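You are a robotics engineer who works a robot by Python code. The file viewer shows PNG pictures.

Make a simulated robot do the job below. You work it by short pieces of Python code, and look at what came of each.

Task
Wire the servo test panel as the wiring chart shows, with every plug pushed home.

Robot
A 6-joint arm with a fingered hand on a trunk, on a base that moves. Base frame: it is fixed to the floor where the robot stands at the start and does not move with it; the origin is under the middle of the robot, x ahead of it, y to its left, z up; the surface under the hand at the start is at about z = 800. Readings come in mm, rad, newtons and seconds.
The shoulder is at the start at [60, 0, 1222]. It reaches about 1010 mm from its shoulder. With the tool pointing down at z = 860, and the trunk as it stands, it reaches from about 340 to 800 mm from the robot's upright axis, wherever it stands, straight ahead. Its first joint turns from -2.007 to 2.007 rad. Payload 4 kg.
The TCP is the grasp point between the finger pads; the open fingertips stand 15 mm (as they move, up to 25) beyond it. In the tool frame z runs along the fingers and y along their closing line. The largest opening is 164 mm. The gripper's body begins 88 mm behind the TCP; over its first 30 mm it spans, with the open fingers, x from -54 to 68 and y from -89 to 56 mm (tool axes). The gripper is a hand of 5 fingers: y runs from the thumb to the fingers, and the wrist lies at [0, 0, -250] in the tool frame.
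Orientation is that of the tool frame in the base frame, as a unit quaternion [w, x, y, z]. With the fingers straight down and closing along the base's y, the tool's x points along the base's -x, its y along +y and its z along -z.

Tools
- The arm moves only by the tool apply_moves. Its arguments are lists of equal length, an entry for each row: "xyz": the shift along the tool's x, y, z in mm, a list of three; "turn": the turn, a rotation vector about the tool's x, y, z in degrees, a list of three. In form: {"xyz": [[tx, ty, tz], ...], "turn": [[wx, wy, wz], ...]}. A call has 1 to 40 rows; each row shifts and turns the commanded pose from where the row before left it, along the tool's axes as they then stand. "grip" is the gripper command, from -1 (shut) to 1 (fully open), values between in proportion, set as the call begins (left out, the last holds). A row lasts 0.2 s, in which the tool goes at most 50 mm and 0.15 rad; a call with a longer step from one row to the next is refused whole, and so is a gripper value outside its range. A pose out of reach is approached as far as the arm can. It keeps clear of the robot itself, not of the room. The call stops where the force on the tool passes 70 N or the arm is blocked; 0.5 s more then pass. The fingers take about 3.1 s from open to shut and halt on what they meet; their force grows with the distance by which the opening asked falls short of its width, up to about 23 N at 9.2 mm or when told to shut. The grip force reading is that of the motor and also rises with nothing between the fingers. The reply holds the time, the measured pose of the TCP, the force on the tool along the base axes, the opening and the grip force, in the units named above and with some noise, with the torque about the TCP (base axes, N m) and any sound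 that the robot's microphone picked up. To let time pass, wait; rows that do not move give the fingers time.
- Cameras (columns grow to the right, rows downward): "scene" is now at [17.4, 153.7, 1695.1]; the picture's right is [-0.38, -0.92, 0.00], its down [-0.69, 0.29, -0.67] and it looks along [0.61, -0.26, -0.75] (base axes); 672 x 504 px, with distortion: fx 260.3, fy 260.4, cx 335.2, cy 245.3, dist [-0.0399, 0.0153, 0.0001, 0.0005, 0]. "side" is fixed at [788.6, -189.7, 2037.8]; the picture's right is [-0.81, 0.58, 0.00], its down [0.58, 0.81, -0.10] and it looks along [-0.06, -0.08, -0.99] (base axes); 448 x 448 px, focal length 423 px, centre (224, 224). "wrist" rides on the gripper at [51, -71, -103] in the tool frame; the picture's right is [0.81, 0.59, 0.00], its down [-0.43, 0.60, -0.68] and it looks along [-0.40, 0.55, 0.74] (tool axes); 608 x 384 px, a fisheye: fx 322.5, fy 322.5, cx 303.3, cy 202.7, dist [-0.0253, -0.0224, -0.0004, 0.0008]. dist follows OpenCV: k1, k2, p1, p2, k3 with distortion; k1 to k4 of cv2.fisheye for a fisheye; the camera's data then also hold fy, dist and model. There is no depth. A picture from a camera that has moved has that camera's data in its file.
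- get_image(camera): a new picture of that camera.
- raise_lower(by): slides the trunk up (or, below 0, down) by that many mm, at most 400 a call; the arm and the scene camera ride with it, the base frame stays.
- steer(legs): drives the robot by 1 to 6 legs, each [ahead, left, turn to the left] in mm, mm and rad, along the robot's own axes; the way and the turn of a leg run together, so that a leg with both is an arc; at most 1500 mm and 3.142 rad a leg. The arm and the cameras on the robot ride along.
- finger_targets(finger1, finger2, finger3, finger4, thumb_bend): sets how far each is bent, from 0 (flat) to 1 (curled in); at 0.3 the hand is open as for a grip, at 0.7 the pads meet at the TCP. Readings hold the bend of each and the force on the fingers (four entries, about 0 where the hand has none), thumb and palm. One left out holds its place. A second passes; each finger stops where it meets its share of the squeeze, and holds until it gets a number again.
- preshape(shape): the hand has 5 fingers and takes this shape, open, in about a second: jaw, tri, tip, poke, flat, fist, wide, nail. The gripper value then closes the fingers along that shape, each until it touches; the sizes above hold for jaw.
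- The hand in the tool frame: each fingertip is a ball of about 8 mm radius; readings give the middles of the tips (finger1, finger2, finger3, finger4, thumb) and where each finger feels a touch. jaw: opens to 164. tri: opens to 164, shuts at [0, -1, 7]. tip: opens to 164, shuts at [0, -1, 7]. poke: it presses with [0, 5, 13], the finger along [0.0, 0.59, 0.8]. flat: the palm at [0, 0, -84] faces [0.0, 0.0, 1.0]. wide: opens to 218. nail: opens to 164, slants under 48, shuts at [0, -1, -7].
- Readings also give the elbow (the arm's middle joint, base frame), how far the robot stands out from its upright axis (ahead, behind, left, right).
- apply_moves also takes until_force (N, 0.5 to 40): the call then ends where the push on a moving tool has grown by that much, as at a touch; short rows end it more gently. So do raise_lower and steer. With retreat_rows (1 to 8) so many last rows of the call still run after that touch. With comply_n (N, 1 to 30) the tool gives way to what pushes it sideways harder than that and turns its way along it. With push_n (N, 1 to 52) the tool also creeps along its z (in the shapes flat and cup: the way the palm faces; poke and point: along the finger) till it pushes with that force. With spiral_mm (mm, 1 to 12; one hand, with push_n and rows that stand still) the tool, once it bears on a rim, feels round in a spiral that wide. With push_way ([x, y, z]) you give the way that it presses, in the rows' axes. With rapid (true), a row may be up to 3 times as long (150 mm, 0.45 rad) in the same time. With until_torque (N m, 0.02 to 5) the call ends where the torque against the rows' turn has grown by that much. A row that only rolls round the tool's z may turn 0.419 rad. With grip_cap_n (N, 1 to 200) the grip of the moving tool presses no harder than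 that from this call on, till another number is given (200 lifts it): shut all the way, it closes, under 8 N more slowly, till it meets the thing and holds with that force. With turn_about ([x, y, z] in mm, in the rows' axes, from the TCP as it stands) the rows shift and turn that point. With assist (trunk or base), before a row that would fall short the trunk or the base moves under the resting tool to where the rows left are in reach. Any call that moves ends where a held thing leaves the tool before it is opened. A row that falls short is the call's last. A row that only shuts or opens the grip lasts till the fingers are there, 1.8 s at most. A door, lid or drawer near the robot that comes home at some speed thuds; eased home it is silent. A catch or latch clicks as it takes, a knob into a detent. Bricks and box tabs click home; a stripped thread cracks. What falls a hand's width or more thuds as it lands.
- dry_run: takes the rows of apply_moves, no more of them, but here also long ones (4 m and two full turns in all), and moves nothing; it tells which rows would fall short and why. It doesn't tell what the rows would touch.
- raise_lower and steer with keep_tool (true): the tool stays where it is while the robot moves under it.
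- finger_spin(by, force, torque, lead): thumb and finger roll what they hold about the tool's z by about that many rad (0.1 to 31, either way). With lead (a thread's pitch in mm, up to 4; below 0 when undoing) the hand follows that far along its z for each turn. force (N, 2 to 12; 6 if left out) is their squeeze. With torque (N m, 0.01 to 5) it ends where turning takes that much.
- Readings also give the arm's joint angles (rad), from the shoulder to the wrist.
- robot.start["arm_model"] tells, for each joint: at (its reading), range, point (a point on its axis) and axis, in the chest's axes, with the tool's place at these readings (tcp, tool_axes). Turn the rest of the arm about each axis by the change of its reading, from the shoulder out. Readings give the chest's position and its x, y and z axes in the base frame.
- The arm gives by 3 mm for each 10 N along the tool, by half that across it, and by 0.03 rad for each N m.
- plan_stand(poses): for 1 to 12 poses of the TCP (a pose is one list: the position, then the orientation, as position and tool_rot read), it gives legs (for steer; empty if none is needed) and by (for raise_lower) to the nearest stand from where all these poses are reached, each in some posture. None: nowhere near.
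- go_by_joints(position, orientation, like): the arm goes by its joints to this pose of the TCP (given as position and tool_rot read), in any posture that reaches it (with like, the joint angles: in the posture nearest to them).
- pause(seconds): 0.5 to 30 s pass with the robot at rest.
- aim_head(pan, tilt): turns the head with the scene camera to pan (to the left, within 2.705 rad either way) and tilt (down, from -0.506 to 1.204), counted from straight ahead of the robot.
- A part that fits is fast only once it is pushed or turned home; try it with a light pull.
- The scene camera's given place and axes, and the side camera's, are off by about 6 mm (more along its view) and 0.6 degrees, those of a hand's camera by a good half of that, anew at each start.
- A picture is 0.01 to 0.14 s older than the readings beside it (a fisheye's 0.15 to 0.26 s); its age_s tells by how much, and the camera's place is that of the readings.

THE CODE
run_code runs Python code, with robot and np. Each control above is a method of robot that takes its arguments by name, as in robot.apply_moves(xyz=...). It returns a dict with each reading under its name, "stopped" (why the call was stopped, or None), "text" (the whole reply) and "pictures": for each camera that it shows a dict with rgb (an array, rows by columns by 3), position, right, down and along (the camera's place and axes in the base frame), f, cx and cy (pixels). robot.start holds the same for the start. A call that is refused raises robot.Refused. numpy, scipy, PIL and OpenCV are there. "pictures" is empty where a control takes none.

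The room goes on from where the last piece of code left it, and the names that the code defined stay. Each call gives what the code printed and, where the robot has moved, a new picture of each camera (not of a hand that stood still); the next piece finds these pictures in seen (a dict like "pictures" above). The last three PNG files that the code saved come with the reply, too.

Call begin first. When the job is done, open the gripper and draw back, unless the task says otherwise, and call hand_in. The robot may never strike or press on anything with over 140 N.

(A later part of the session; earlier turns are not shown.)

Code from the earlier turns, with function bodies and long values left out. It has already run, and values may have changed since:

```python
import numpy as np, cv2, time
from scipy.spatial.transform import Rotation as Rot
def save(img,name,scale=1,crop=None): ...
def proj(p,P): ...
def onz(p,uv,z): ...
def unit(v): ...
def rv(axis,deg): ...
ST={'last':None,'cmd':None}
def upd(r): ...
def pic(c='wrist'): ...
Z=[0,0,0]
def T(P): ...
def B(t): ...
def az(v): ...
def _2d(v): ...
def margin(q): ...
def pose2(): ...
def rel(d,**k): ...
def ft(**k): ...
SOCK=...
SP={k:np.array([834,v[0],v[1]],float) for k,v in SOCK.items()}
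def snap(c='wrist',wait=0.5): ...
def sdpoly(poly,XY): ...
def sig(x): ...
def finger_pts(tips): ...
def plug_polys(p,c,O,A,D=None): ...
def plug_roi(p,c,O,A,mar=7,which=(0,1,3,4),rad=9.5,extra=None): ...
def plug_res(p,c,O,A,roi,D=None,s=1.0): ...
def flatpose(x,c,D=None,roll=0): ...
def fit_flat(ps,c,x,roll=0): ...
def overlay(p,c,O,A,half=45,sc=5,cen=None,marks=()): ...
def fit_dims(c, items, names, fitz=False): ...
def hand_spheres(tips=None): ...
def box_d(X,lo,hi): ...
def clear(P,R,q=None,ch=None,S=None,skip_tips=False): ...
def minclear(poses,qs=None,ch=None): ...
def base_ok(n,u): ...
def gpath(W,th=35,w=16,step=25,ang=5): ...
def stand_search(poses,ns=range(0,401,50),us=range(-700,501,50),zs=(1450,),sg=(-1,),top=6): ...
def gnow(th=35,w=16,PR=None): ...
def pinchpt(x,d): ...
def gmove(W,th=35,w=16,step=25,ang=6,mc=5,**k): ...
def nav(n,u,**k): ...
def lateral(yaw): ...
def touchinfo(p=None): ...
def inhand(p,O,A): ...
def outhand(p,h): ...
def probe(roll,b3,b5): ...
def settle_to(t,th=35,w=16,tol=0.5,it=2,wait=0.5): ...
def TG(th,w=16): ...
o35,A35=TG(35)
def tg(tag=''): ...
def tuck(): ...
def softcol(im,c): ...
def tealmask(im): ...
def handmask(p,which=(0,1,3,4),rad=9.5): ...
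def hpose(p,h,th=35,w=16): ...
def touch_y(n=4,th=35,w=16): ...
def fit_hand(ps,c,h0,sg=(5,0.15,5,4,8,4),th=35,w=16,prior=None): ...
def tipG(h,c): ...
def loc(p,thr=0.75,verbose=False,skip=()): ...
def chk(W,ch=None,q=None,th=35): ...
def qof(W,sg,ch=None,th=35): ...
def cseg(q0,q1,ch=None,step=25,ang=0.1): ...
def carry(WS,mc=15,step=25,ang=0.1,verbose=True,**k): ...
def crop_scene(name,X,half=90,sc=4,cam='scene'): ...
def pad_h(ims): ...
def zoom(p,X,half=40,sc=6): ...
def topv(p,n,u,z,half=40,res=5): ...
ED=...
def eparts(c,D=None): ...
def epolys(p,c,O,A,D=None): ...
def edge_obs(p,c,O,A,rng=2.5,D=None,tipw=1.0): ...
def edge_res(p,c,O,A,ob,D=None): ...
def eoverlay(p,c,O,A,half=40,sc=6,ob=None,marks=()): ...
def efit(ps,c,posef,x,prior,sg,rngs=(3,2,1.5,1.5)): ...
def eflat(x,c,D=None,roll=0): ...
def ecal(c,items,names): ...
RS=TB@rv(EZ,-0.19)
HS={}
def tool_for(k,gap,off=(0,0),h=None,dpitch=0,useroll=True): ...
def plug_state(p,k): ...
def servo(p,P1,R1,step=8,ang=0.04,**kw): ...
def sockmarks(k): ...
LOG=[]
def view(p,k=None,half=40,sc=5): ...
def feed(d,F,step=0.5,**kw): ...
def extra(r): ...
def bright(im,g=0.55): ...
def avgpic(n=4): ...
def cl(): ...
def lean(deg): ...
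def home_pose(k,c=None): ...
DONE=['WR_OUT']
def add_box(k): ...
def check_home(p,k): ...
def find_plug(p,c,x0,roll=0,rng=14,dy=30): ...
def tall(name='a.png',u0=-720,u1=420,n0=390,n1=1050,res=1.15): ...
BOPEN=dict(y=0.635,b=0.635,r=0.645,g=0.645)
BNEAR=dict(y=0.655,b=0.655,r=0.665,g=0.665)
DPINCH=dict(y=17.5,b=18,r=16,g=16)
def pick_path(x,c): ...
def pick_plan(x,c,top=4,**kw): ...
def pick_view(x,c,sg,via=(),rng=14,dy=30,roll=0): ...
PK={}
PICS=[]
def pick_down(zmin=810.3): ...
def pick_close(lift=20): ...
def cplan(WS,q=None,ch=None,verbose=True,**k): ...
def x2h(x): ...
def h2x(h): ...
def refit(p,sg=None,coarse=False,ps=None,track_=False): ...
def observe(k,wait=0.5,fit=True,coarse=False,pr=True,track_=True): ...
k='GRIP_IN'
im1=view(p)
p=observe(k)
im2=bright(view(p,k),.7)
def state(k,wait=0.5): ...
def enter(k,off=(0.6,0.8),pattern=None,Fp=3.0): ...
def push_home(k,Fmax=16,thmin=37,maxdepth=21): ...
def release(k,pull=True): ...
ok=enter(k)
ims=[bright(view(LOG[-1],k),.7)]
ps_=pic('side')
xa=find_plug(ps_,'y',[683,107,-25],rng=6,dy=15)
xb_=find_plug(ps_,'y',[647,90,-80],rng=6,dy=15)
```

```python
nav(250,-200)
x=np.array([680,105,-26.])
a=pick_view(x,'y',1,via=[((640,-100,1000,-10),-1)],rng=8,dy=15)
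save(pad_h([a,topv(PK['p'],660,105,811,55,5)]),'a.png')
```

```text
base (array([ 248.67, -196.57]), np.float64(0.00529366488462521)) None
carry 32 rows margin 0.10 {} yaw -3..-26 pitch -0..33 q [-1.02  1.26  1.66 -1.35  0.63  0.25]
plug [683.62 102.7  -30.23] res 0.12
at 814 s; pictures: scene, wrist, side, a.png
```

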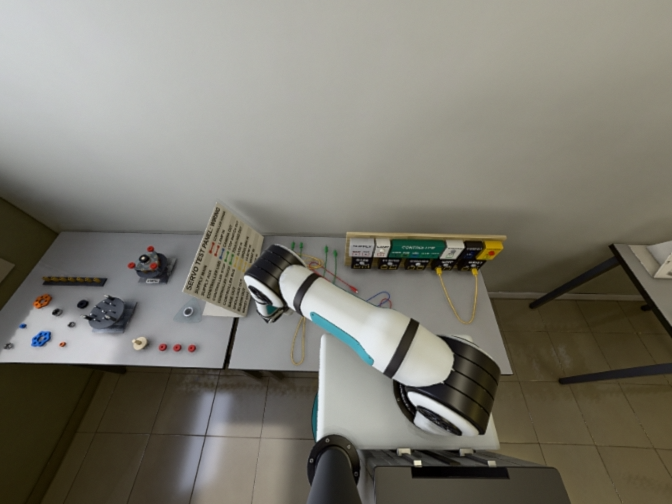

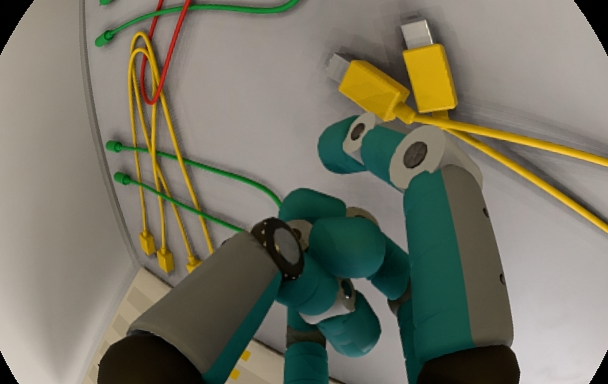

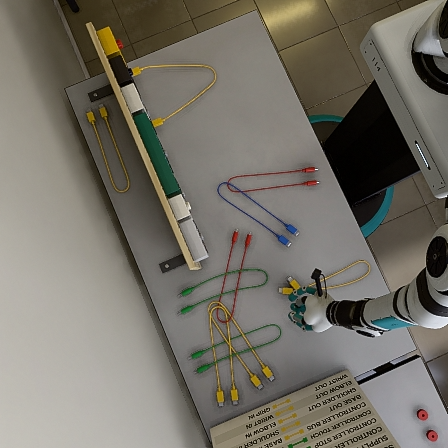

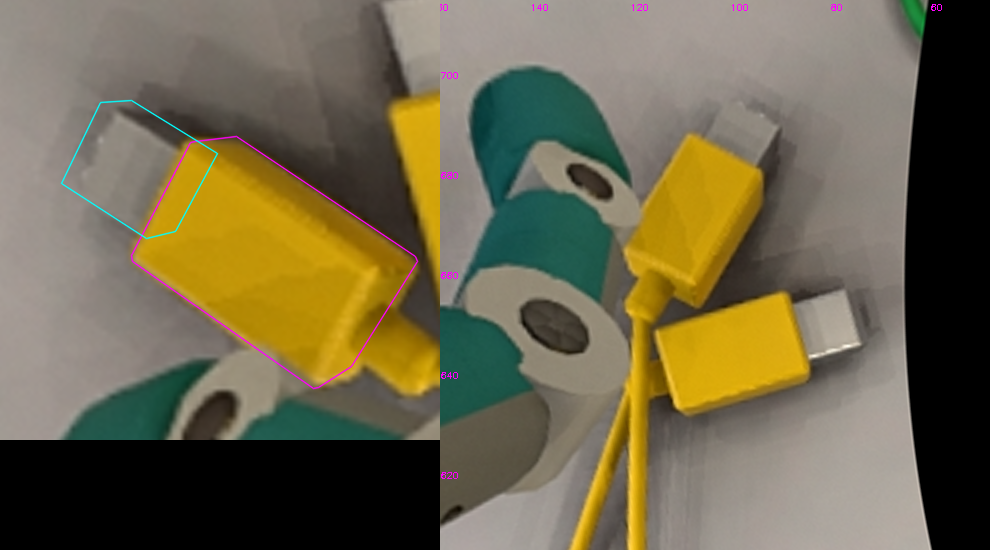

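```python
def put_down(n,u,yaw,c,via_z=835):
    g=gnow(); gmove([(g[0],g[1],max(g[2],via_z),g[3]),(n,u,max(g[2],via_z),yaw),(n,u,824,yaw)],step=10,yaw0=yaw)
    r=rel([0,0,-14],step=1,until_force=1.4); print('put at',gnow()[:3])
    ft(finger1=BNEAR[c],finger3=BNEAR[c]); ft(finger1=BOPEN[c],finger3=BOPEN[c]); rel([0,0,28],step=7)
DPINCH['y']=6
b=pick_down(); c_=pick_close(); DPINCH['y']=17.5
put_down(675,185,-20,'y')
x=np.array([681,183,-20.]); W=pick_path(x,'y'); gmove([W[1]]); p=snap(); x,e=find_plug(p,'y',x); print(x,e); PK.update(x=x,p=p)
save(pad_h([b,c_,overlay(p,'y',*flatpose(x,'y'),half=55,sc=4)]),'a.png')
```

```text
down at [678.8  104.72 811.27] want [678.44 105.72] touch [(1, np.float64(802.3))] F [0.0, 0.42, 2.53]
 b [0.68, 0.81, 0.68, 0.93, 1.0] f3 [ 1.25 12.96  2.58] f1 [  1.39 -14.01   1.83] ff [7.7, 0.2, 7.4, 0.0, 0.0]
touch [ 0.22 -8.4   1.98] [-0.31  7.6   2.96]
h [ 6.54 -0.41 -2.99 -0.06 20.6   0.01] e 0.33
put at [675.85 186.28 810.6 ]
[673.5  185.18 -36.46] 0.24074837185562564
at 840 s; pictures: scene, wrist, side, a.png
```

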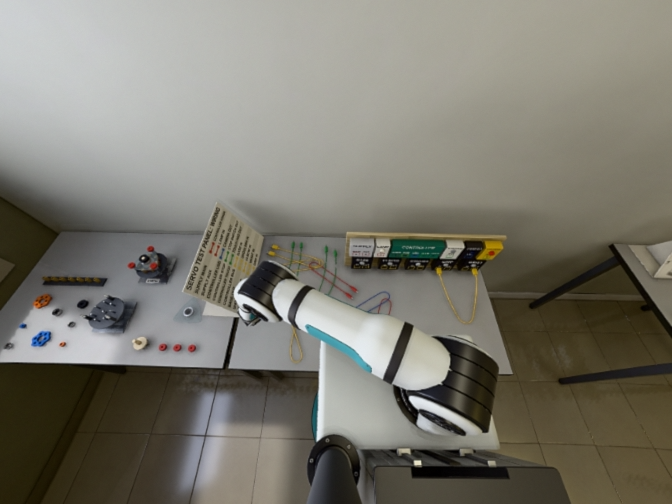

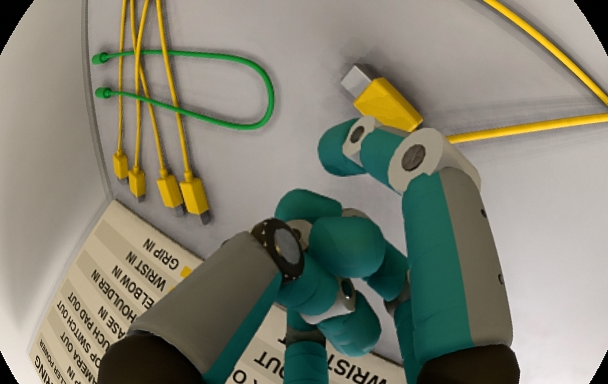

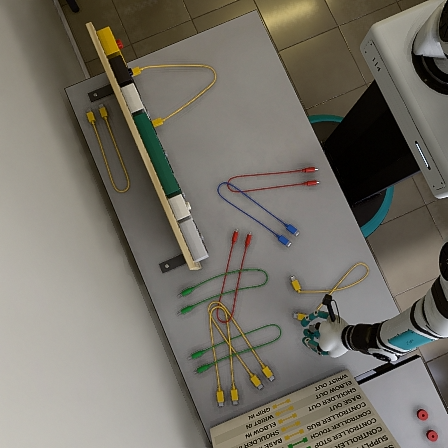

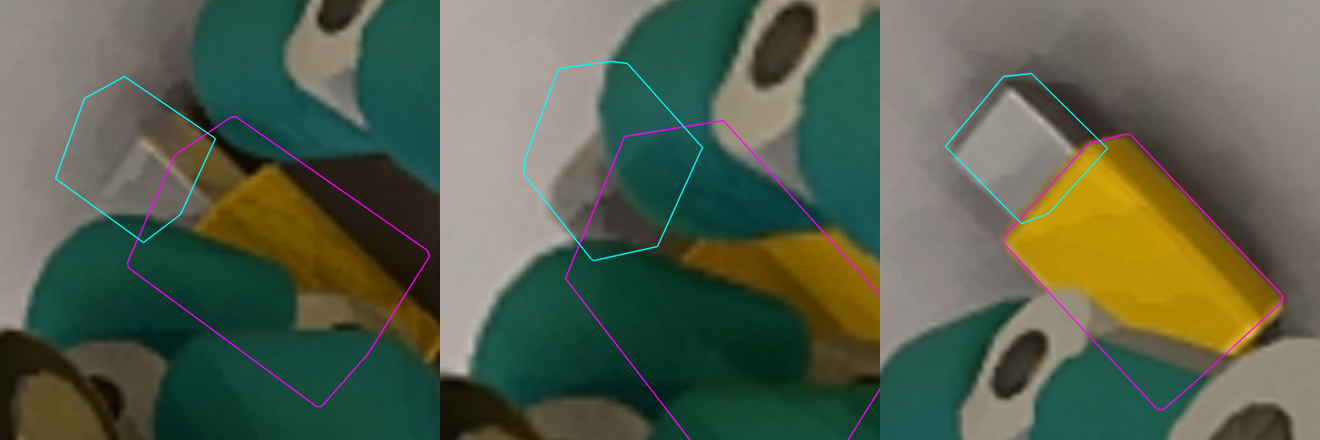

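```python
W=pick_path(x,'y'); gmove([W[1]]); p=snap(); x,e=find_plug(p,'y',x,rng=6,dy=10); x2,e2=find_plug(p,'y',x,roll=90,rng=6,dy=10); print(x,e,x2,e2); PK.update(x=x,p=p)
ims=[overlay(p,'y',*flatpose(x,'y'),half=55,sc=4)]
if e<0.14 and e<e2:
    ims+=[pick_down(),pick_close()]
save(pad_h(ims),'a.png')
```

```text
[674.03 185.61 -35.64] 0.1371101183478769 [672.14 184.97 -36.55] 0.19270054127240724
down at [660.47 197.01 811.59] want [659.81 195.81] touch [(1, np.float64(801.1))] F [0.27, 0.55, 0.89]
 b [0.68, 0.81, 0.68, 0.93, 1.0] f3 [-0.1  13.88  2.  ] f1 [  2.32 -13.51   1.99] ff [8.3, 0.0, 8.2, 0.0, 0.0]
touch [ 0.95 -8.99  2.96] [1.83 8.   1.67]
h [17.62  0.39  0.35  3.13 -1.14 -0.14] e 0.52
at 856 s; pictures: scene, wrist, side, a.png
```

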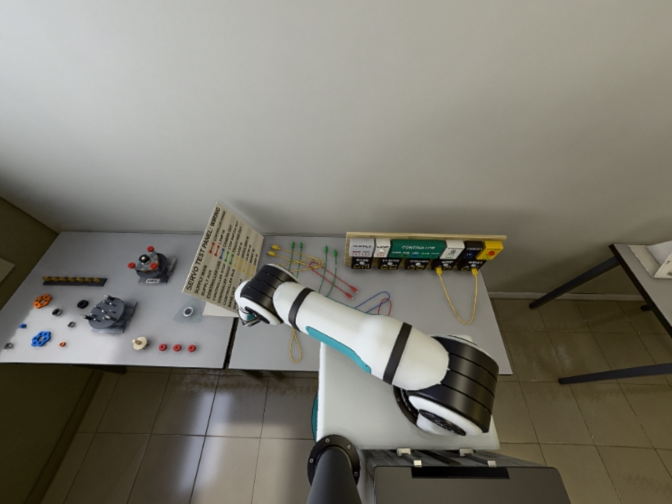

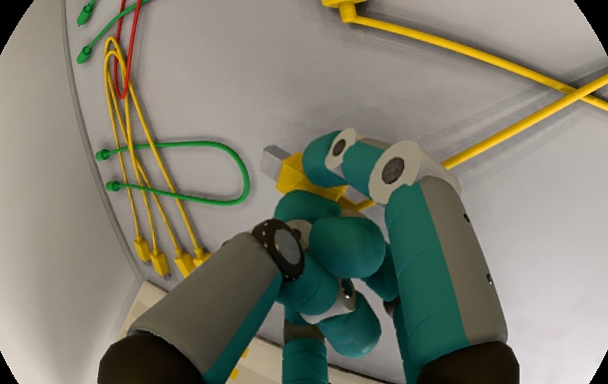

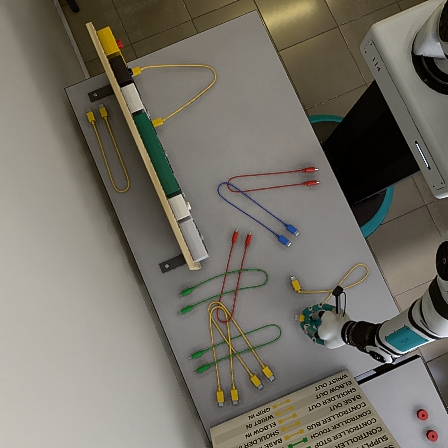

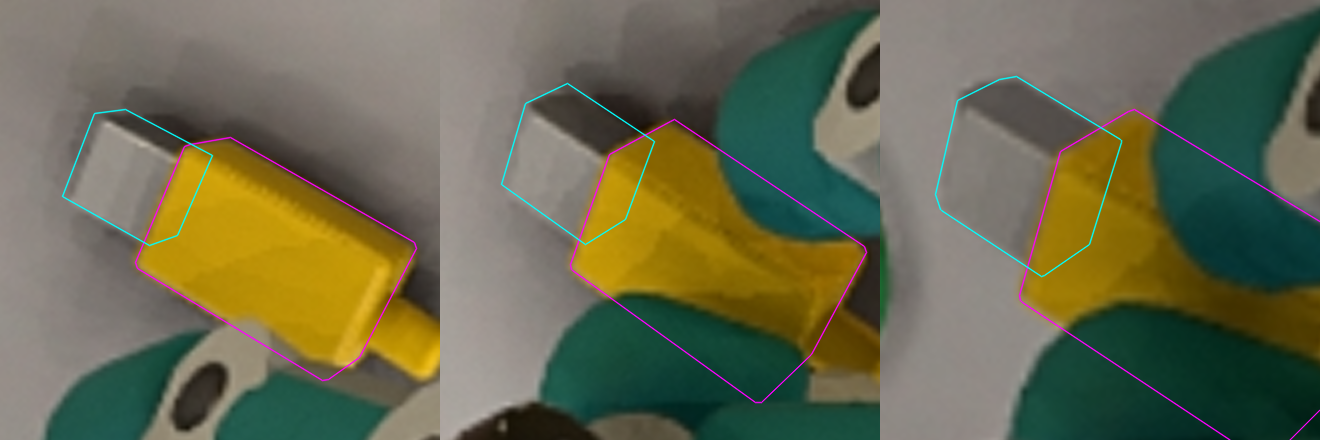

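```python
def line_up(k):
    p=observe(k,coarse=True,track_=False); ims=[bright(view(p),.8)]
    servo(p,*tool_for(k,22)); p=observe(k); return ims
def plug_in(k,off=(0.6,0.8),**kw):
    ims=line_up(k); ok=enter(k,off); ims.append(bright(view(LOG[-1],k),.7))
    if ok:
        sn=push_home(k,**kw); ims.append(bright(view(LOG[-1],k),.7))
        if sn: ims.append(release(k)); DONE.append(k); add_box(k)
    save(pad_h(ims),'a.png'); print('done:',DONE)
def pre(k,n=735): return ((n,SP[k][1],SP[k][2]+12,0),-1)
k='ELB_OUT'
carry([((650,190,950,-36),1),((640,50,1020,-36),1),((680,-200,980,0),-1),pre(k)],step=20); tg()
plug_in(k)
```

```text
carry 48 rows margin 0.15 {} yaw -36..0 pitch -1..33 q [ 0.27  1.36  2.02 -0.2  -0.84 -2.59]
 b [0.68, 0.81, 0.68, 0.93, 1.0] f3 [-0.1  13.88  2.  ] f1 [  2.32 -13.51   1.99] ff [8.1, 0.0, 8.2, 0.1, 0.1]
tip [-67.66   0.79  10.12] ang [5.7 3.1 0.1] x [16.2 -0.5  0.1  5.2  3.  -0. ] e 0.46 nl 6 F [ 0.2  0.2 -0.2] ff 8.0 8.2
tip [-20.67   0.89  -0.03] ang [ 0.2 -0.9  0. ] x [16.2 -0.5  0.1  5.2  2.1  0. ] e 0.33 nl 3 F [-0.   0.5 -0.1] ff 8.2 8.2
  probe [0. 0.] tip [3.68 2.27 0.33] F [-1.2 -0.3 -0.3] depth 3.0 stopped
  push tip [3.68 2.27 0.32] F [-1.3  0.2 -0. ] ff [8.8, 0.0, 8.7, 0.1, 0.1, 0.0] clear 11.6
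  push tip [4.82 2.49 0.57] F [-4.4 -0.4  0.4] ff [9.9, 0.0, 8.8, 0.0, 0.0, 0.0] clear 10.4
  push tip [7.08 2.61 0.99] F [-3.7 -0.9  0.6] ff [9.7, 0.0, 8.8, 0.0, 0.1, 0.0] clear 8.5
  push tip [8.67 2.87 0.77] F [-6.8  0.   1.7] ff [9.9, 0.0, 9.7, 0.1, 0.0, 0.0] clear 6.3
  push tip [10.21  3.67  1.06] F [-9.1 -1.1  2.5] ff [11.4, 0.0, 9.0, 0.1, 0.1, 0.1] clear 4.8
  push tip [10.42  2.29  0.95] F [-10.6   0.3   3.4] ff [10.9, 0.1, 10.3, 0.1, 0.0, 0.0] clear 5.7
  push tip [11.24  2.82  1.28] F [-11.1  -1.3   3.7] ff [12.0, 0.1, 9.3, 0.0, 0.0, 0.1] clear 4.4
  push tip [13.29  2.54  2.04] F [-13.3  -0.7   2.8] ff [12.0, 0.1, 9.7, 0.0, 0.0, 0.1] clear 2.7
  push tip [14.95  1.94  1.89] F [-12.9   1.1   4. ] ff [11.2, 0.0, 10.7, 0.0, 0.0, 0.0] clear 2.1
  push tip [16.25  2.09  1.77] F [-13.   -2.3   3.2] ff [12.1, 0.0, 8.9, 0.0, 0.1, 0.0] clear 0.8
done: ['WR_OUT', 'GRIP_IN']
at 896 s; pictures: scene, wrist, side, a.png
```

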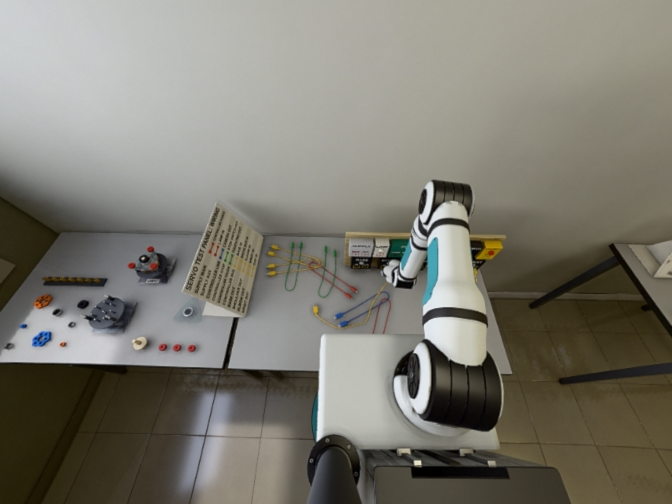

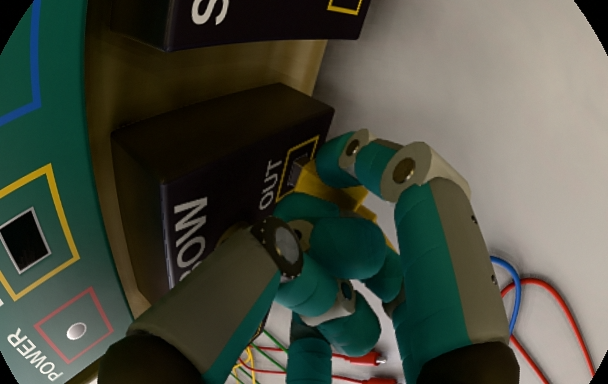

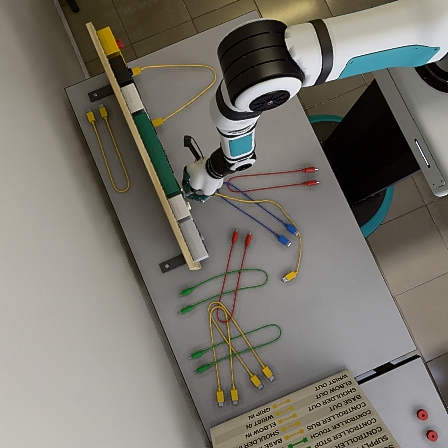

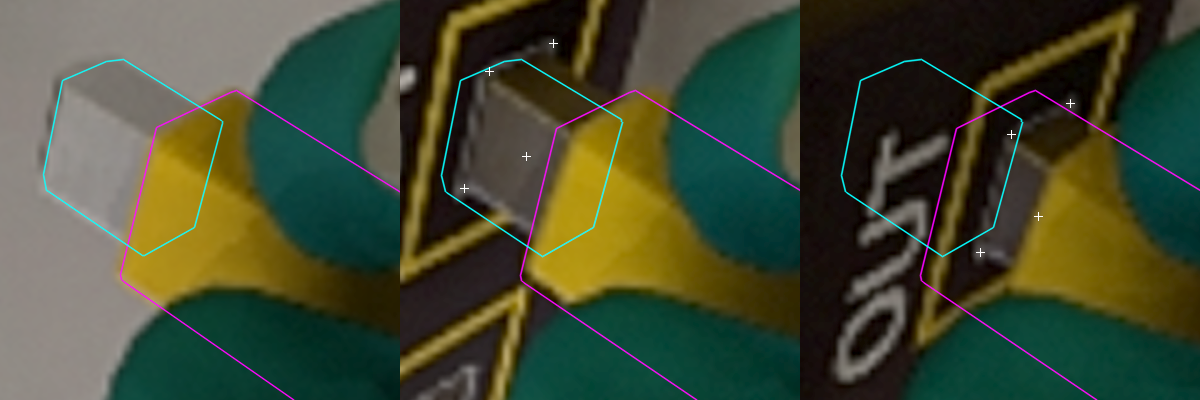

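```python
def g_for(k,back,dz=0,du=0,th=38):
    """tool pose with the pinch 'back' mm before socket k"""
    o,A=TG(35); R=RS@rv([0,1,0],35-th)@A.T; return B(SP[k]+[-back,du,dz])-R@o,R
def unload():
    for i in range(10):
        upd(robot.pause(seconds=0.5)); F=T(ST['last']['mean force'])
        if F[0]>-1.5: break
        feed(-2 if F[0]<-3 else -1,15)
def back_push(k,gap=4.0,Fmax=24,b=0.692,dz=0.5):
    c=SOCK[k][2]; L=ED[c]['L']; ims=[]
    p=snap(); servo(p,*g_for(k,gap+L+15,dz),step=3); p=snap(); gn=gnow(PR=p['tool']); rel([0,SP[k][1]-gn[1],SP[k][2]+dz-gn[2]])
    ft(finger1=0.67,finger3=0.67); ft(finger1=b,finger3=b); p=snap(); tg(); ims.append(bright(zoom(p,(300,175),55,4),.7))
    snapd=False
    for i in range(14):
        r=feed(2.5,7); ex=[e for e in extra(r) if 'heard' in e]; upd(robot.pause(seconds=0.5)); F=T(ST['last']['mean force']); g=gnow()
        print('  back push',(g[:3]-SP[k]).round(1),'F',F.round(1),ST['last']['finger forces'],ex)
        snapd=any('snap' in e or 'click' in e for e in ex)
        if snapd or -F[0]>Fmax or g[0]-SP[k][0]>-(L-1): break
    p=snap(wait=0); ims.append(bright(zoom(p,(300,175),55,4),.7)); return snapd,ims
unload(); ft(finger1=0.635,finger3=0.635); tg()
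sn,ims=back_push(k)
if sn:
    unload(); ims.append(release(k,pull=False)); DONE.append(k); add_box(k)
save(pad_h(ims),'a.png')
```

```text
b [0.63, 0.81, 0.63, 0.93, 1.0] f3 [-1.77 22.58 -0.75] f1 [ -0.73 -21.74  -1.49] ff [0.0, 0.1, 0.0, 0.1, 0.0]
 b [0.69, 0.81, 0.69, 0.93, 1.0] f3 [3.14 9.08 2.08] f1 [  1.48 -10.24   0.67] ff [0.1, 0.1, 0.8, 0.0, 0.1]
  back push [-42.2  -1.   -0.2] F [-1.6 -0.2  0.1] [0.5, 0.1, 1.0, 0.1, 0.1, 0.1] []
  back push [-41.9  -0.8  -0.1] F [ 0.2 -0.3  0.7] [0.0, 0.0, 1.0, 0.0, 0.0, 0.1] []
  back push [-42.2  -1.    0.2] F [-2.9  0.4  0.7] [2.1, 0.0, 5.4, 0.1, 0.0, 0.0] []
  back push [-40.4  -0.1  -0.5] F [-3.4 -0.2 -0.3] [2.9, 0.0, 1.9, 0.1, 0.0, 0.0] []
  back push [-39.4  -0.4  -0.1] F [-9.7  0.3  0.4] [4.3, 0.1, 7.6, 0.0, 0.1, 0.1] []
  back push [-38.3   0.2   0.2] F [-11.2   0.6   1.2] [5.1, 0.0, 8.3, 0.0, 0.0, 0.0] []
  back push [-35.8   0.5  -0.3] F [-10.5  -0.    1.1] [7.3, 0.1, 5.1, 0.0, 0.1, 0.0] []
  back push [-35.8   1.   -0.6] F [-14.2  -0.1   2.2] [9.4, 0.0, 7.3, 0.1, 0.1, 0.0] []
  back push [-32.4   0.2  -0.4] F [-13.8   0.2   2.1] [6.8, 0.0, 8.4, 0.0, 0.0, 0.0] []
  back push [-33.6  -0.6   0.3] F [-0.3  0.3  0.4] [1.0, 0.0, 1.5, 0.0, 0.1, 0.1] []
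  back push [-36.1  -1.9  -2.9] F [-7.8  0.9  0.4] [3.1, 0.0, 6.5, 0.0, 0.1, 0.0] []
  back push [-35.2  -0.7  -3.5] F [-9.1 -0.1  0.6] [6.1, 0.1, 7.0, 0.0, 0.0, 0.0] []
  back push [-34.1  -1.3  -0.8] F [-10.9  -0.7   0.8] [8.4, 0.1, 7.0, 0.0, 0.0, 0.0] []
  back push [-32.7  -0.9  -0.9] F [-14.2  -0.5   3.6] [9.2, 0.0, 8.5, 0.0, 0.1, 0.1] []
at 940 s; pictures: scene, wrist, side, a.png
```

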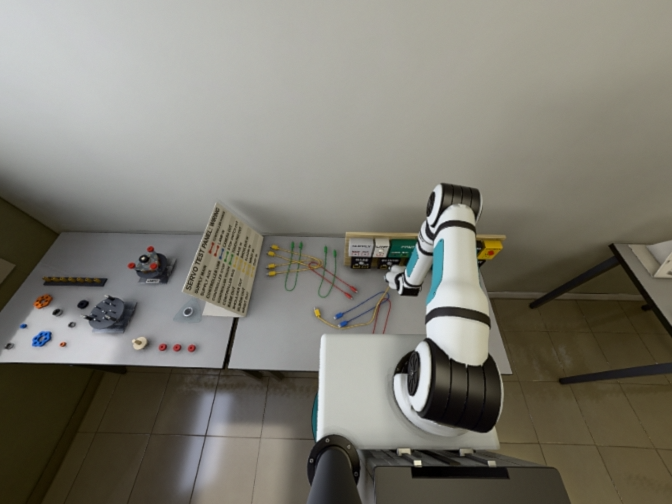

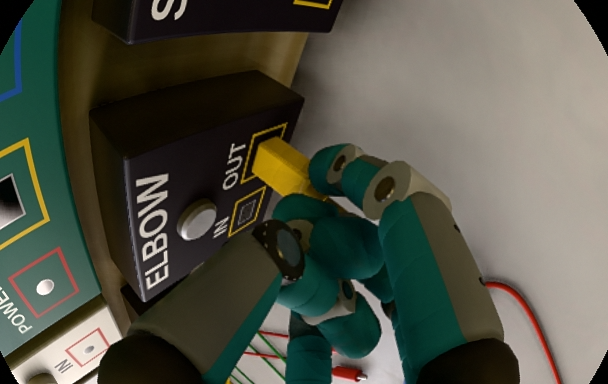

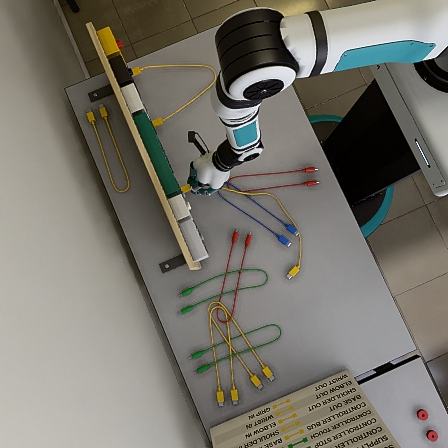

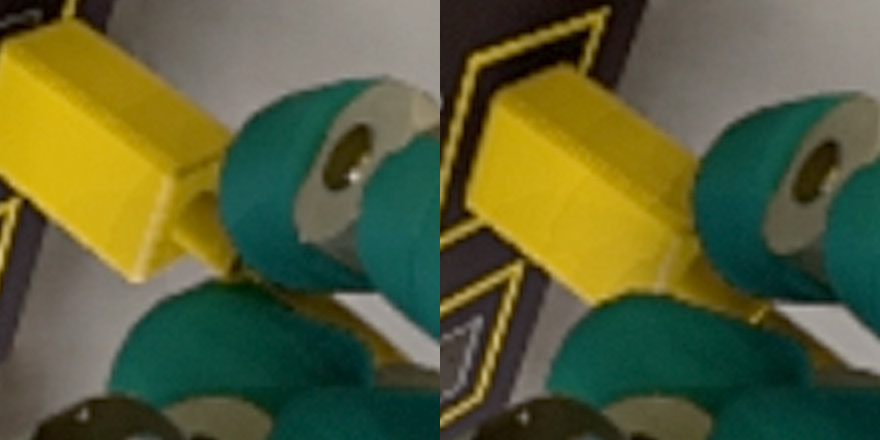

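```python
HEARD=[]
def upd(r):
    ST['last']=r
    for l in r['text'].split('\n'):
        if 'heard' in l: HEARD.append((r['time'],l)); print('   [%s] %s'%(r['time'],l))
    return r
unload(); im=release(k,pull=False)
p=snap(); loc(p,skip=DONE+[k])
save(pad_h([im,bright(zoom(p,proj(p,B(SP[k]+[-8,0,0]))[0],36,8),.7)]),'a.png')
```

```text
home check ELB_OUT [-0.   -0.16  0.49 -0.45 -0.33  0.22] e 0.40 nl 7
at 957 s; pictures: scene, wrist, side, a.png
```

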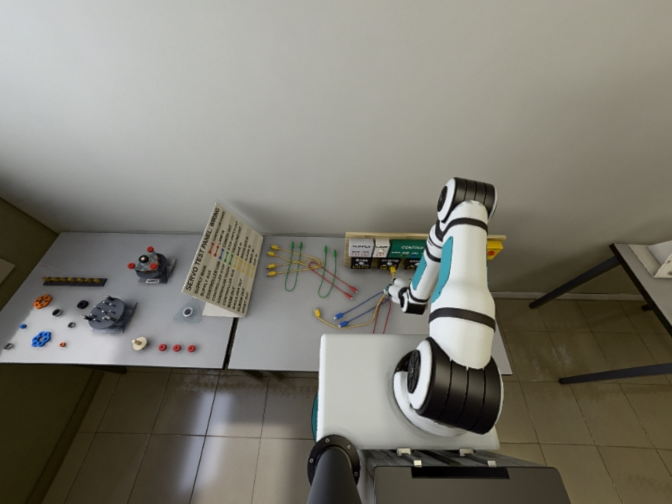

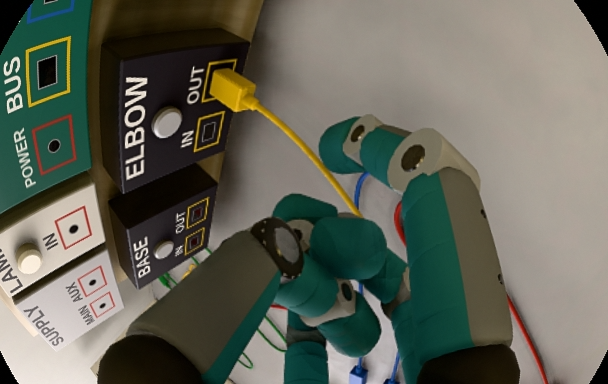

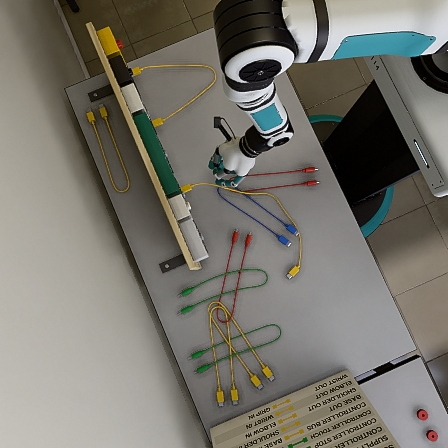

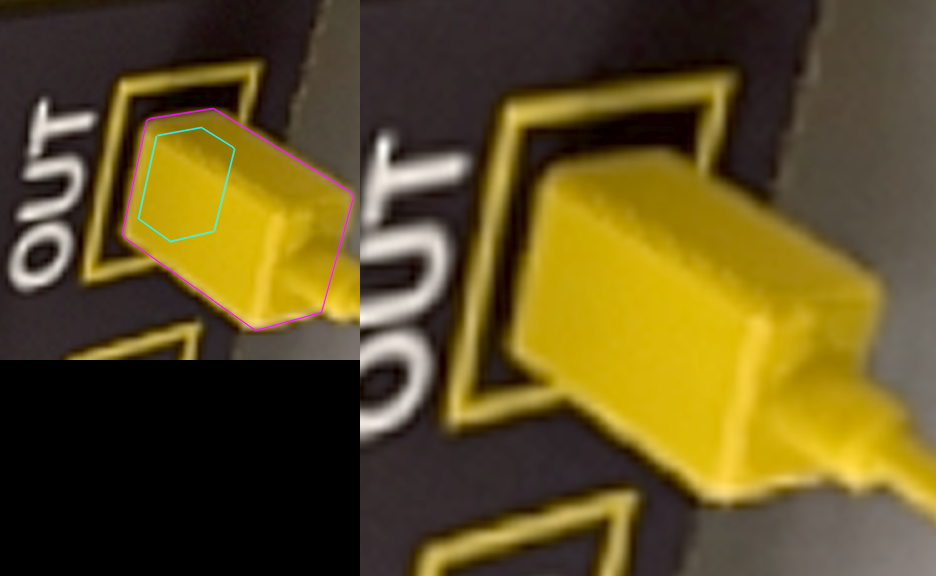

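```python
def pull_test(k,Fp=5):
    c=SOCK[k][2]; p=snap(); servo(p,*g_for(k,19,24,th=38),step=10); p=snap(); servo(p,*g_for(k,19,0.5,th=38),step=4)
    ft(finger1=BNEAR[c],finger3=BNEAR[c]); ft(finger1=0.8,finger3=0.8); upd(robot.pause(seconds=0.5)); tg()
    for i in range(8):
        feed(-1.2,15); upd(robot.pause(seconds=0.5)); F=T(ST['last']['mean force']); print('  pull',F.round(1),(gnow()[:3]-SP[k]).round(1))
        if F[0]>Fp: break
    feed(2.4,10); return release(k,pull=False)
im=pull_test(k); save(im,'a.png')
```

```text
b [0.67, 0.81, 0.67, 0.93, 1.0] f3 [ 0.38 13.26  1.61] f1 [ -0.32 -13.77   2.22] ff [6.2, 2.0, 7.0, 0.1, 0.0]
  pull [ 3.  -0.8 -0.3] [-18.5   1.3  -1.1]
  pull [ 3.4 -0.1  0.2] [-18.6   1.3  -0.9]
  pull [ 5.2 -0.3  0.1] [-19.5   0.7  -1.1]
home check ELB_OUT [-0.36 -0.1   0.84 -0.3  -0.26  0.35] e 0.43 nl 6
at 976 s; pictures: scene, wrist, side, a.png
```

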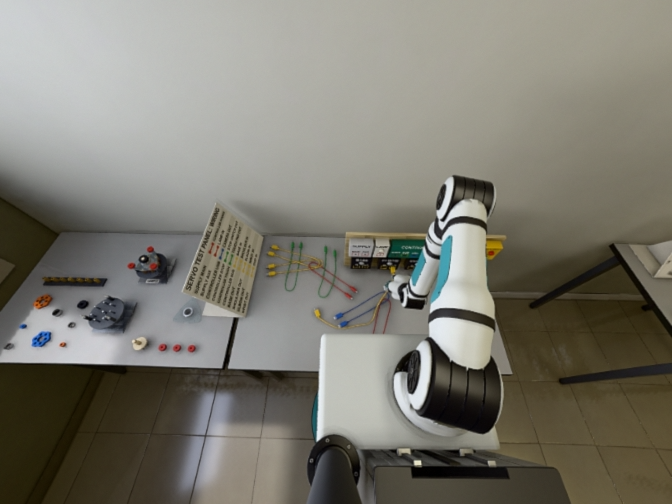

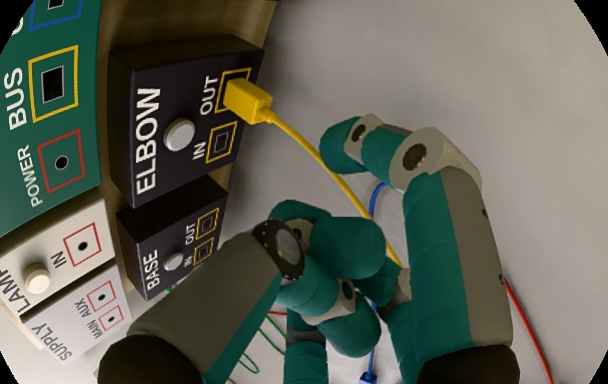

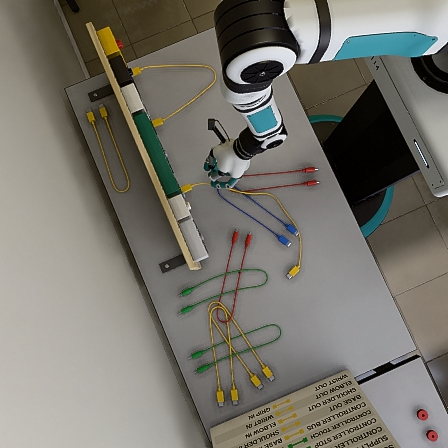

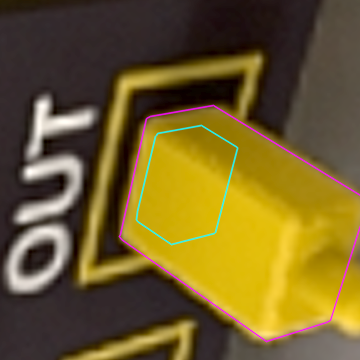

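```python
DONE.append(k); add_box(k); print((np.array(ST['last']['fingertips'])-o35)@A35)
def side_xy(px,z=806): return T(onz(pic('side'),px,z)[0])[:2]
def side_plug(c,tail,tip):
    ps_=pic('side'); a=T(onz(ps_,tail,806)[0]); b=T(onz(ps_,tip,806)[0]); yw=az(b-a); x=np.r_[b[:2]-unit((b-a)[:2])*ED[c]['tl'],yw]
    x,e=find_plug(ps_,c,x,rng=8,dy=20); x[:2]+=[-2,-3]; print('side fit',x,'%.2f'%e); return x
x=side_plug('y',(299,264),(287,278)); pick_plan(x,'y')
```

```text
[[ -1.38 -21.71  -1.82]
 [ -1.92   5.69  22.46]
 [ -1.13  21.21  -0.18]
 [-31.74 -10.93  27.83]
 [-48.73  18.87  33.39]]
side fit [641.75  72.18  23.21] 0.07
here 0.38 248.39190851278667 -196.22311226095516 1449.4 0.38 0.82 [-0.95, 1.33, 0.0, 2.05, 0.42, -0.82, -2.35] [-0.83, 1.22, 0.0, 2.18, 0.32, -0.86, -2.37]
0.39 300 -250 1450 0.42 0.75 [-1.18, 1.32, 0.0, 2.0, 0.63, -0.75, -2.33] [-1.09, 1.22, 0.0, 2.15, 0.53, -0.8, -2.31]
0.39 250 -200 1450 0.39 0.81 [-0.96, 1.33, 0.0, 2.04, 0.43, -0.81, -2.35] [-0.85, 1.22, 0.0, 2.18, 0.33, -0.85, -2.37]
0.39 250 -250 1450 0.48 0.71 [-1.05, 1.32, 0.0, 1.95, 0.55, -0.71, -2.4] [-0.95, 1.21, 0.0, 2.09, 0.45, -0.75, -2.39]
0.39 200 -150 1450 0.4 0.84 [-0.72, 1.33, 0.0, 2.05, 0.24, -0.84, -2.41] [-0.59, 1.22, 0.0, 2.17, 0.14, -0.85, -2.45]
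{'table': 1.2}
at 976 s; pictures: none, as the robot has not moved
```

```python
def pick(x,c,sg,via=(),emax=0.16,**kw):
    a=pick_view(x,c,sg,via,**kw); ims=[a]
    xx,e,_=fit_flat([PK['p']],c,PK['x'],roll=PK['roll'])
    if c in 'yb':
        _,e2,_=fit_flat([PK['p']],c,PK['x'],roll=90-PK['roll']); print('other roll res %.2f'%e2)
        if e2<e: e=1
    try:
        if e<emax: ims.append(pick_down()); ims.append(pick_close())
    finally: save(pad_h(ims),'a.png')
pick(x,'y',-1,via=[((700,-250,960,0),-1)])
```

```text
carry 16 rows margin 0.22 {} yaw -0..23 pitch -2..5 q [-0.94  1.21  2.14  0.42 -0.8  -2.36]
plug [643.39  70.36  21.42] res 0.06
other roll res 0.23
down at [626.93  65.09 811.64] want [627.1   63.97] touch [(1, np.float64(800.5)), (3, np.float64(800.4))] F [0.03, 0.25, 2.93]
 b [0.68, 0.82, 0.68, 0.93, 1.0] f3 [ 0.38 14.69  2.34] f1 [  1.27 -13.93   2.11] ff [7.9, 0.0, 7.9, 0.0, 0.1]
touch [ 1.37 -8.11  3.08] [1.47 9.07 2.93]
h [18.41  1.43 -1.65  3.21  3.97 -0.15] e 0.59
at 997 s; pictures: scene, wrist, side, a.png
```

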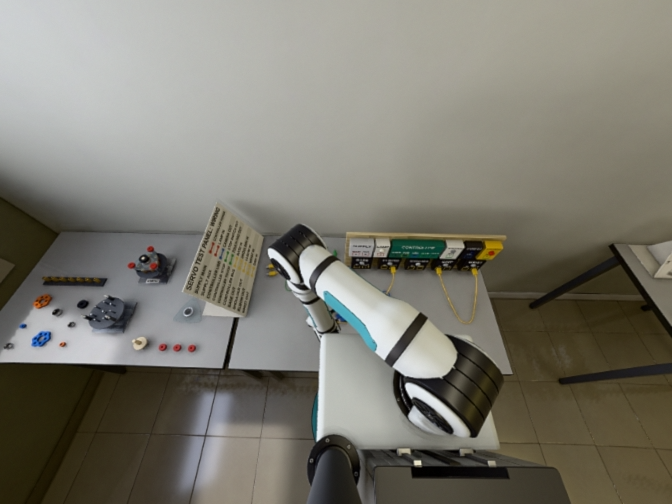

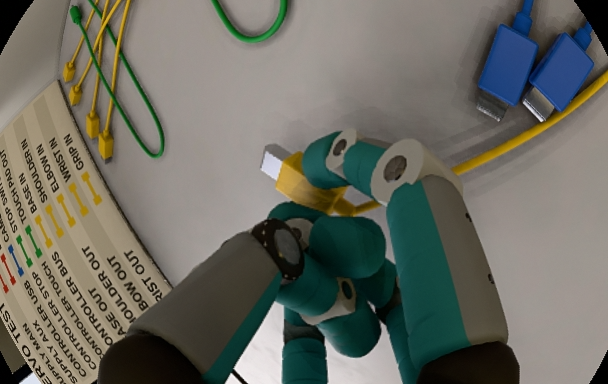

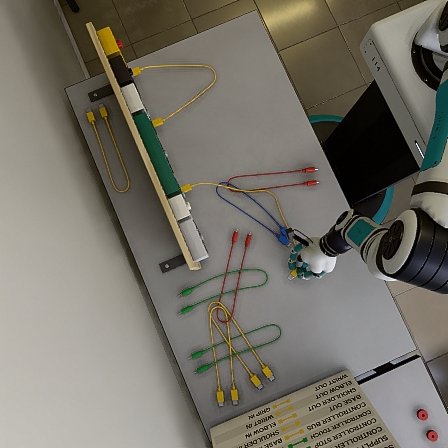

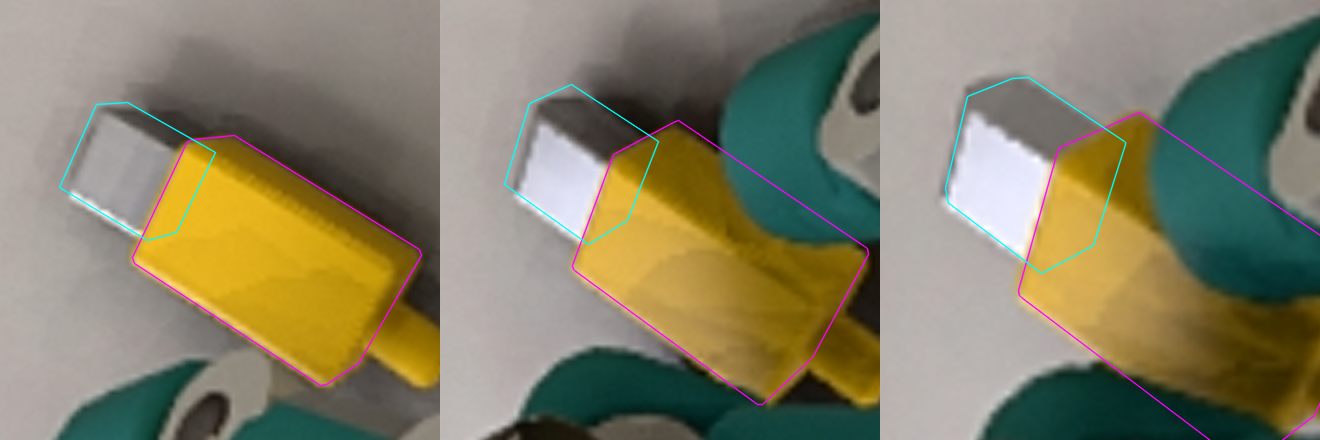

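```python
def snapped(n0): return any('snap' in h[1] or 'click' in h[1] for h in HEARD[n0:])
def feed(d,F=None,step=0.5,**kw):
    P,R=pose2(); v=R.T@RS[:,0]; n=int(np.ceil(abs(d)/step))
    if F: kw['until_force']=F
    return upd(robot.apply_moves(xyz=[(v*d/n).tolist()]*n,turn=[Z]*n,**kw))
def push_home(k,Fmax=12.5,thmin=38,maxextra=6.5):
    leaned=False; n0=len(HEARD); tl=ED[SOCK[k][2]]['tl']; out=[]
    for i in range(14):
        p,s,F=state(k); c={a:b for a,b in cl().items() if a!='table' and not a.startswith('p')}; mc=min(c.values()) if c else 25
        out.append('%.1f/%.1f(%.1f,%.1f)'%(s[0],-F[0],F[1],F[2]))
        if snapped(n0) or -F[0]>Fmax or s[0]>tl+maxextra or mc<3: break
        if not leaned and s[0]+0.4*F[0]>4.0:
            th=35-gnow()[4]; leaned=True
            if th<thmin-1: lean(thmin-th)
        dy=float(np.clip(F[1]*0.3,-.6,.6)) if abs(F[1])>0.9 else 0; fz=F[2]+0.15*F[0]; dz=float(np.clip(fz*0.3,-.6,.6)) if abs(fz)>0.9 else 0
        if dy or dz: rel([0,dy,dz])
        feed(2.5 if -F[0]<8 else 2.0,12)
    print('  push depth/force',' '.join(out),'ff',ST['last']['finger forces'],cl()); return snapped(n0)
def back_push(k,gap=4.0,Fmax=22,b=0.692,dz=0.5):
    c=SOCK[k][2]; L=ED[c]['L']; ims=[]; n0=len(HEARD); out=[]
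    p=snap(); servo(p,*g_for(k,gap+L+15,dz),step=3); p=snap(); gn=gnow(PR=p['tool']); rel([0,SP[k][1]-gn[1],SP[k][2]+dz-gn[2]])
    ft(finger1=0.67,finger3=0.67); ft(finger1=b,finger3=b); p=snap(); ims.append(bright(zoom(p,(290,170),50,4),.7))
    for i in range(14):
        feed(2.0,14); upd(robot.pause(seconds=0.5)); F=T(ST['last']['mean force']); g=gnow(); out.append('%.1f/%.1f'%(g[0]-SP[k][0],-F[0]))
        if snapped(n0) or -F[0]>Fmax or g[0]-SP[k][0]>-(L-1): break
    print('  back push',' '.join(out))
    p=snap(wait=0); ims.append(bright(zoom(p,(290,170),50,4),.7)); return snapped(n0),ims
def plug_in(k,off=(0.6,0.8),back=True,**kw):
    ims=[]
    try:
        ims+=line_up(k); ok=enter(k,off); ims.append(bright(view(LOG[-1],k),.7))
        if ok:
            sn=push_home(k,**kw); ims.append(bright(view(LOG[-1],k),.7))
            if sn: ims.append(release(k)); DONE.append(k); add_box(k)
            elif back and LOG[-1]['s'][0]>9:
                unload(); b=BOPEN[SOCK[k][2]]; ft(finger1=b,finger3=b); sn,i2=back_push(k); ims=ims[1:]+i2[1:]
                unload(); ims.append(release(k,pull=False))
                if sn: DONE.append(k); add_box(k)
    finally: save(pad_h(ims),'a.png'); print('done:',DONE)
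k='WR_IN'
carry([((630,40,980,15),-1),((640,-200,1020,0),-1)],step=20); nav(190,-335)
carry([((660,-520,960,0),-1),pre(k)],step=20); tg()
plug_in(k)
```

```text
carry 21 rows margin -0.01 {} yaw 21..0 pitch -0..2 q [ 0.03  0.96  2.58 -0.02 -1.01 -2.52]
Traceback (most recent call last):
  File "code78", line 42, in <module>
    carry([((630,40,980,15),-1),((640,-200,1020,0),-1)],step=20); nav(190,-335)
    ~~~~~^^^^^^^^^^^^^^^^^^^^^^^^^^^^^^^^^^^^^^^^^^^^^^^^^^^^^^^
  File "code48", line 33, in carry
    if m<0.04 or min(c.values())<mc: raise PathErr('carry refused %s %s'%(m,c))
                                     ^^^^^^^^^^^^^^^^^^^^^^^^^^^^^^^^^^^^^^^^^^
PathErr: carry refused -0.014390306456548707 {'table': 45.3, 'mods': 182.7, 'board': 222.2, 'wall': 348.2, 'kBASE': 194.5, 'kELB': 206.5, 'kSH': 253.1, 'kGRIP': 340.7, 'kWR': 426.0, 'kLAMPK': 171.9, 'kPADK': 286.1, 'kCAMK': 340.1, 'kSWK': 402.3, 'pWR_OUT': 455.9, 'pGRIP_IN': 333.9, 'pELB_OUT': 222.5, 'chart': 291.9}
at 997 s; pictures: none, as the robot has not moved
```

```python
carry([((640,40,960,15),-1),((700,-60,1000,0),-1)],step=20); nav(190,-335)
carry([((680,-520,960,0),-1),pre(k)],step=20); tg()
plug_in(k)
```

```text
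carry 14 rows margin 0.22 {} yaw 21..0 pitch -0..1 q [-0.49  0.97  2.34  0.4  -0.76 -2.39]
base (array([ 188.27, -331.68]), np.float64(0.0052916701824430035)) None
carry 24 rows margin 0.21 {} yaw -0..0 pitch -0..4 q [ 0.67  1.37  1.65 -0.79 -0.52 -2.36]
 b [0.68, 0.82, 0.68, 0.93, 1.0] f3 [ 0.38 14.69  2.34] f1 [  1.27 -13.93   2.11] ff [7.9, 0.1, 7.9, 0.0, 0.0]
tip [-68.34  -1.94  10.22] ang [ 0.6 -0.9  0.1] x [17.   0.5 -1.   0.3 -0.8 -0.2] e 0.32 nl 4 F [0.  0.1 0.4] ff 8.0 7.9
tip [-19.97   0.33   0.02] ang [-0.1  1.4 -0.1] x [17.   0.5 -0.7  0.3  0.8 -0.2] e 0.33 nl 3 F [-0.2  0.4 -0. ] ff 7.9 7.9
  probe [0. 0.] tip [ 3.42  0.06 -0.21] F [-2.2 -0.   0.2] depth 2.1 
  push depth/force 3.6/2.4(0.6,0.3) 5.1/4.0(0.3,0.7) 7.5/4.4(0.9,0.6) 9.0/6.5(0.8,1.4) 9.7/8.5(0.1,2.0) 10.6/10.7(1.5,3.4) 11.3/13.1(0.4,4.3) ff [15.6, 0.0, 10.3, 0.0, 0.0, 0.0] {'mods': 12.8, 'kWR': 12.7, 'pWR_OUT': 3.2}
   [1056.8] heard: snap
  back push -41.1/2.7 -40.3/5.8 -37.6/7.0 -37.1/7.3 -37.7/11.2 -37.5/12.2 -34.6/9.9
home check WR_IN [-0.87 -0.04  0.81 -0.33 -0.61  0.29] e 0.41 nl 3
done: ['WR_OUT', 'GRIP_IN', 'ELB_OUT', 'WR_IN']
at 1068 s; pictures: scene, wrist, side, a.png
```

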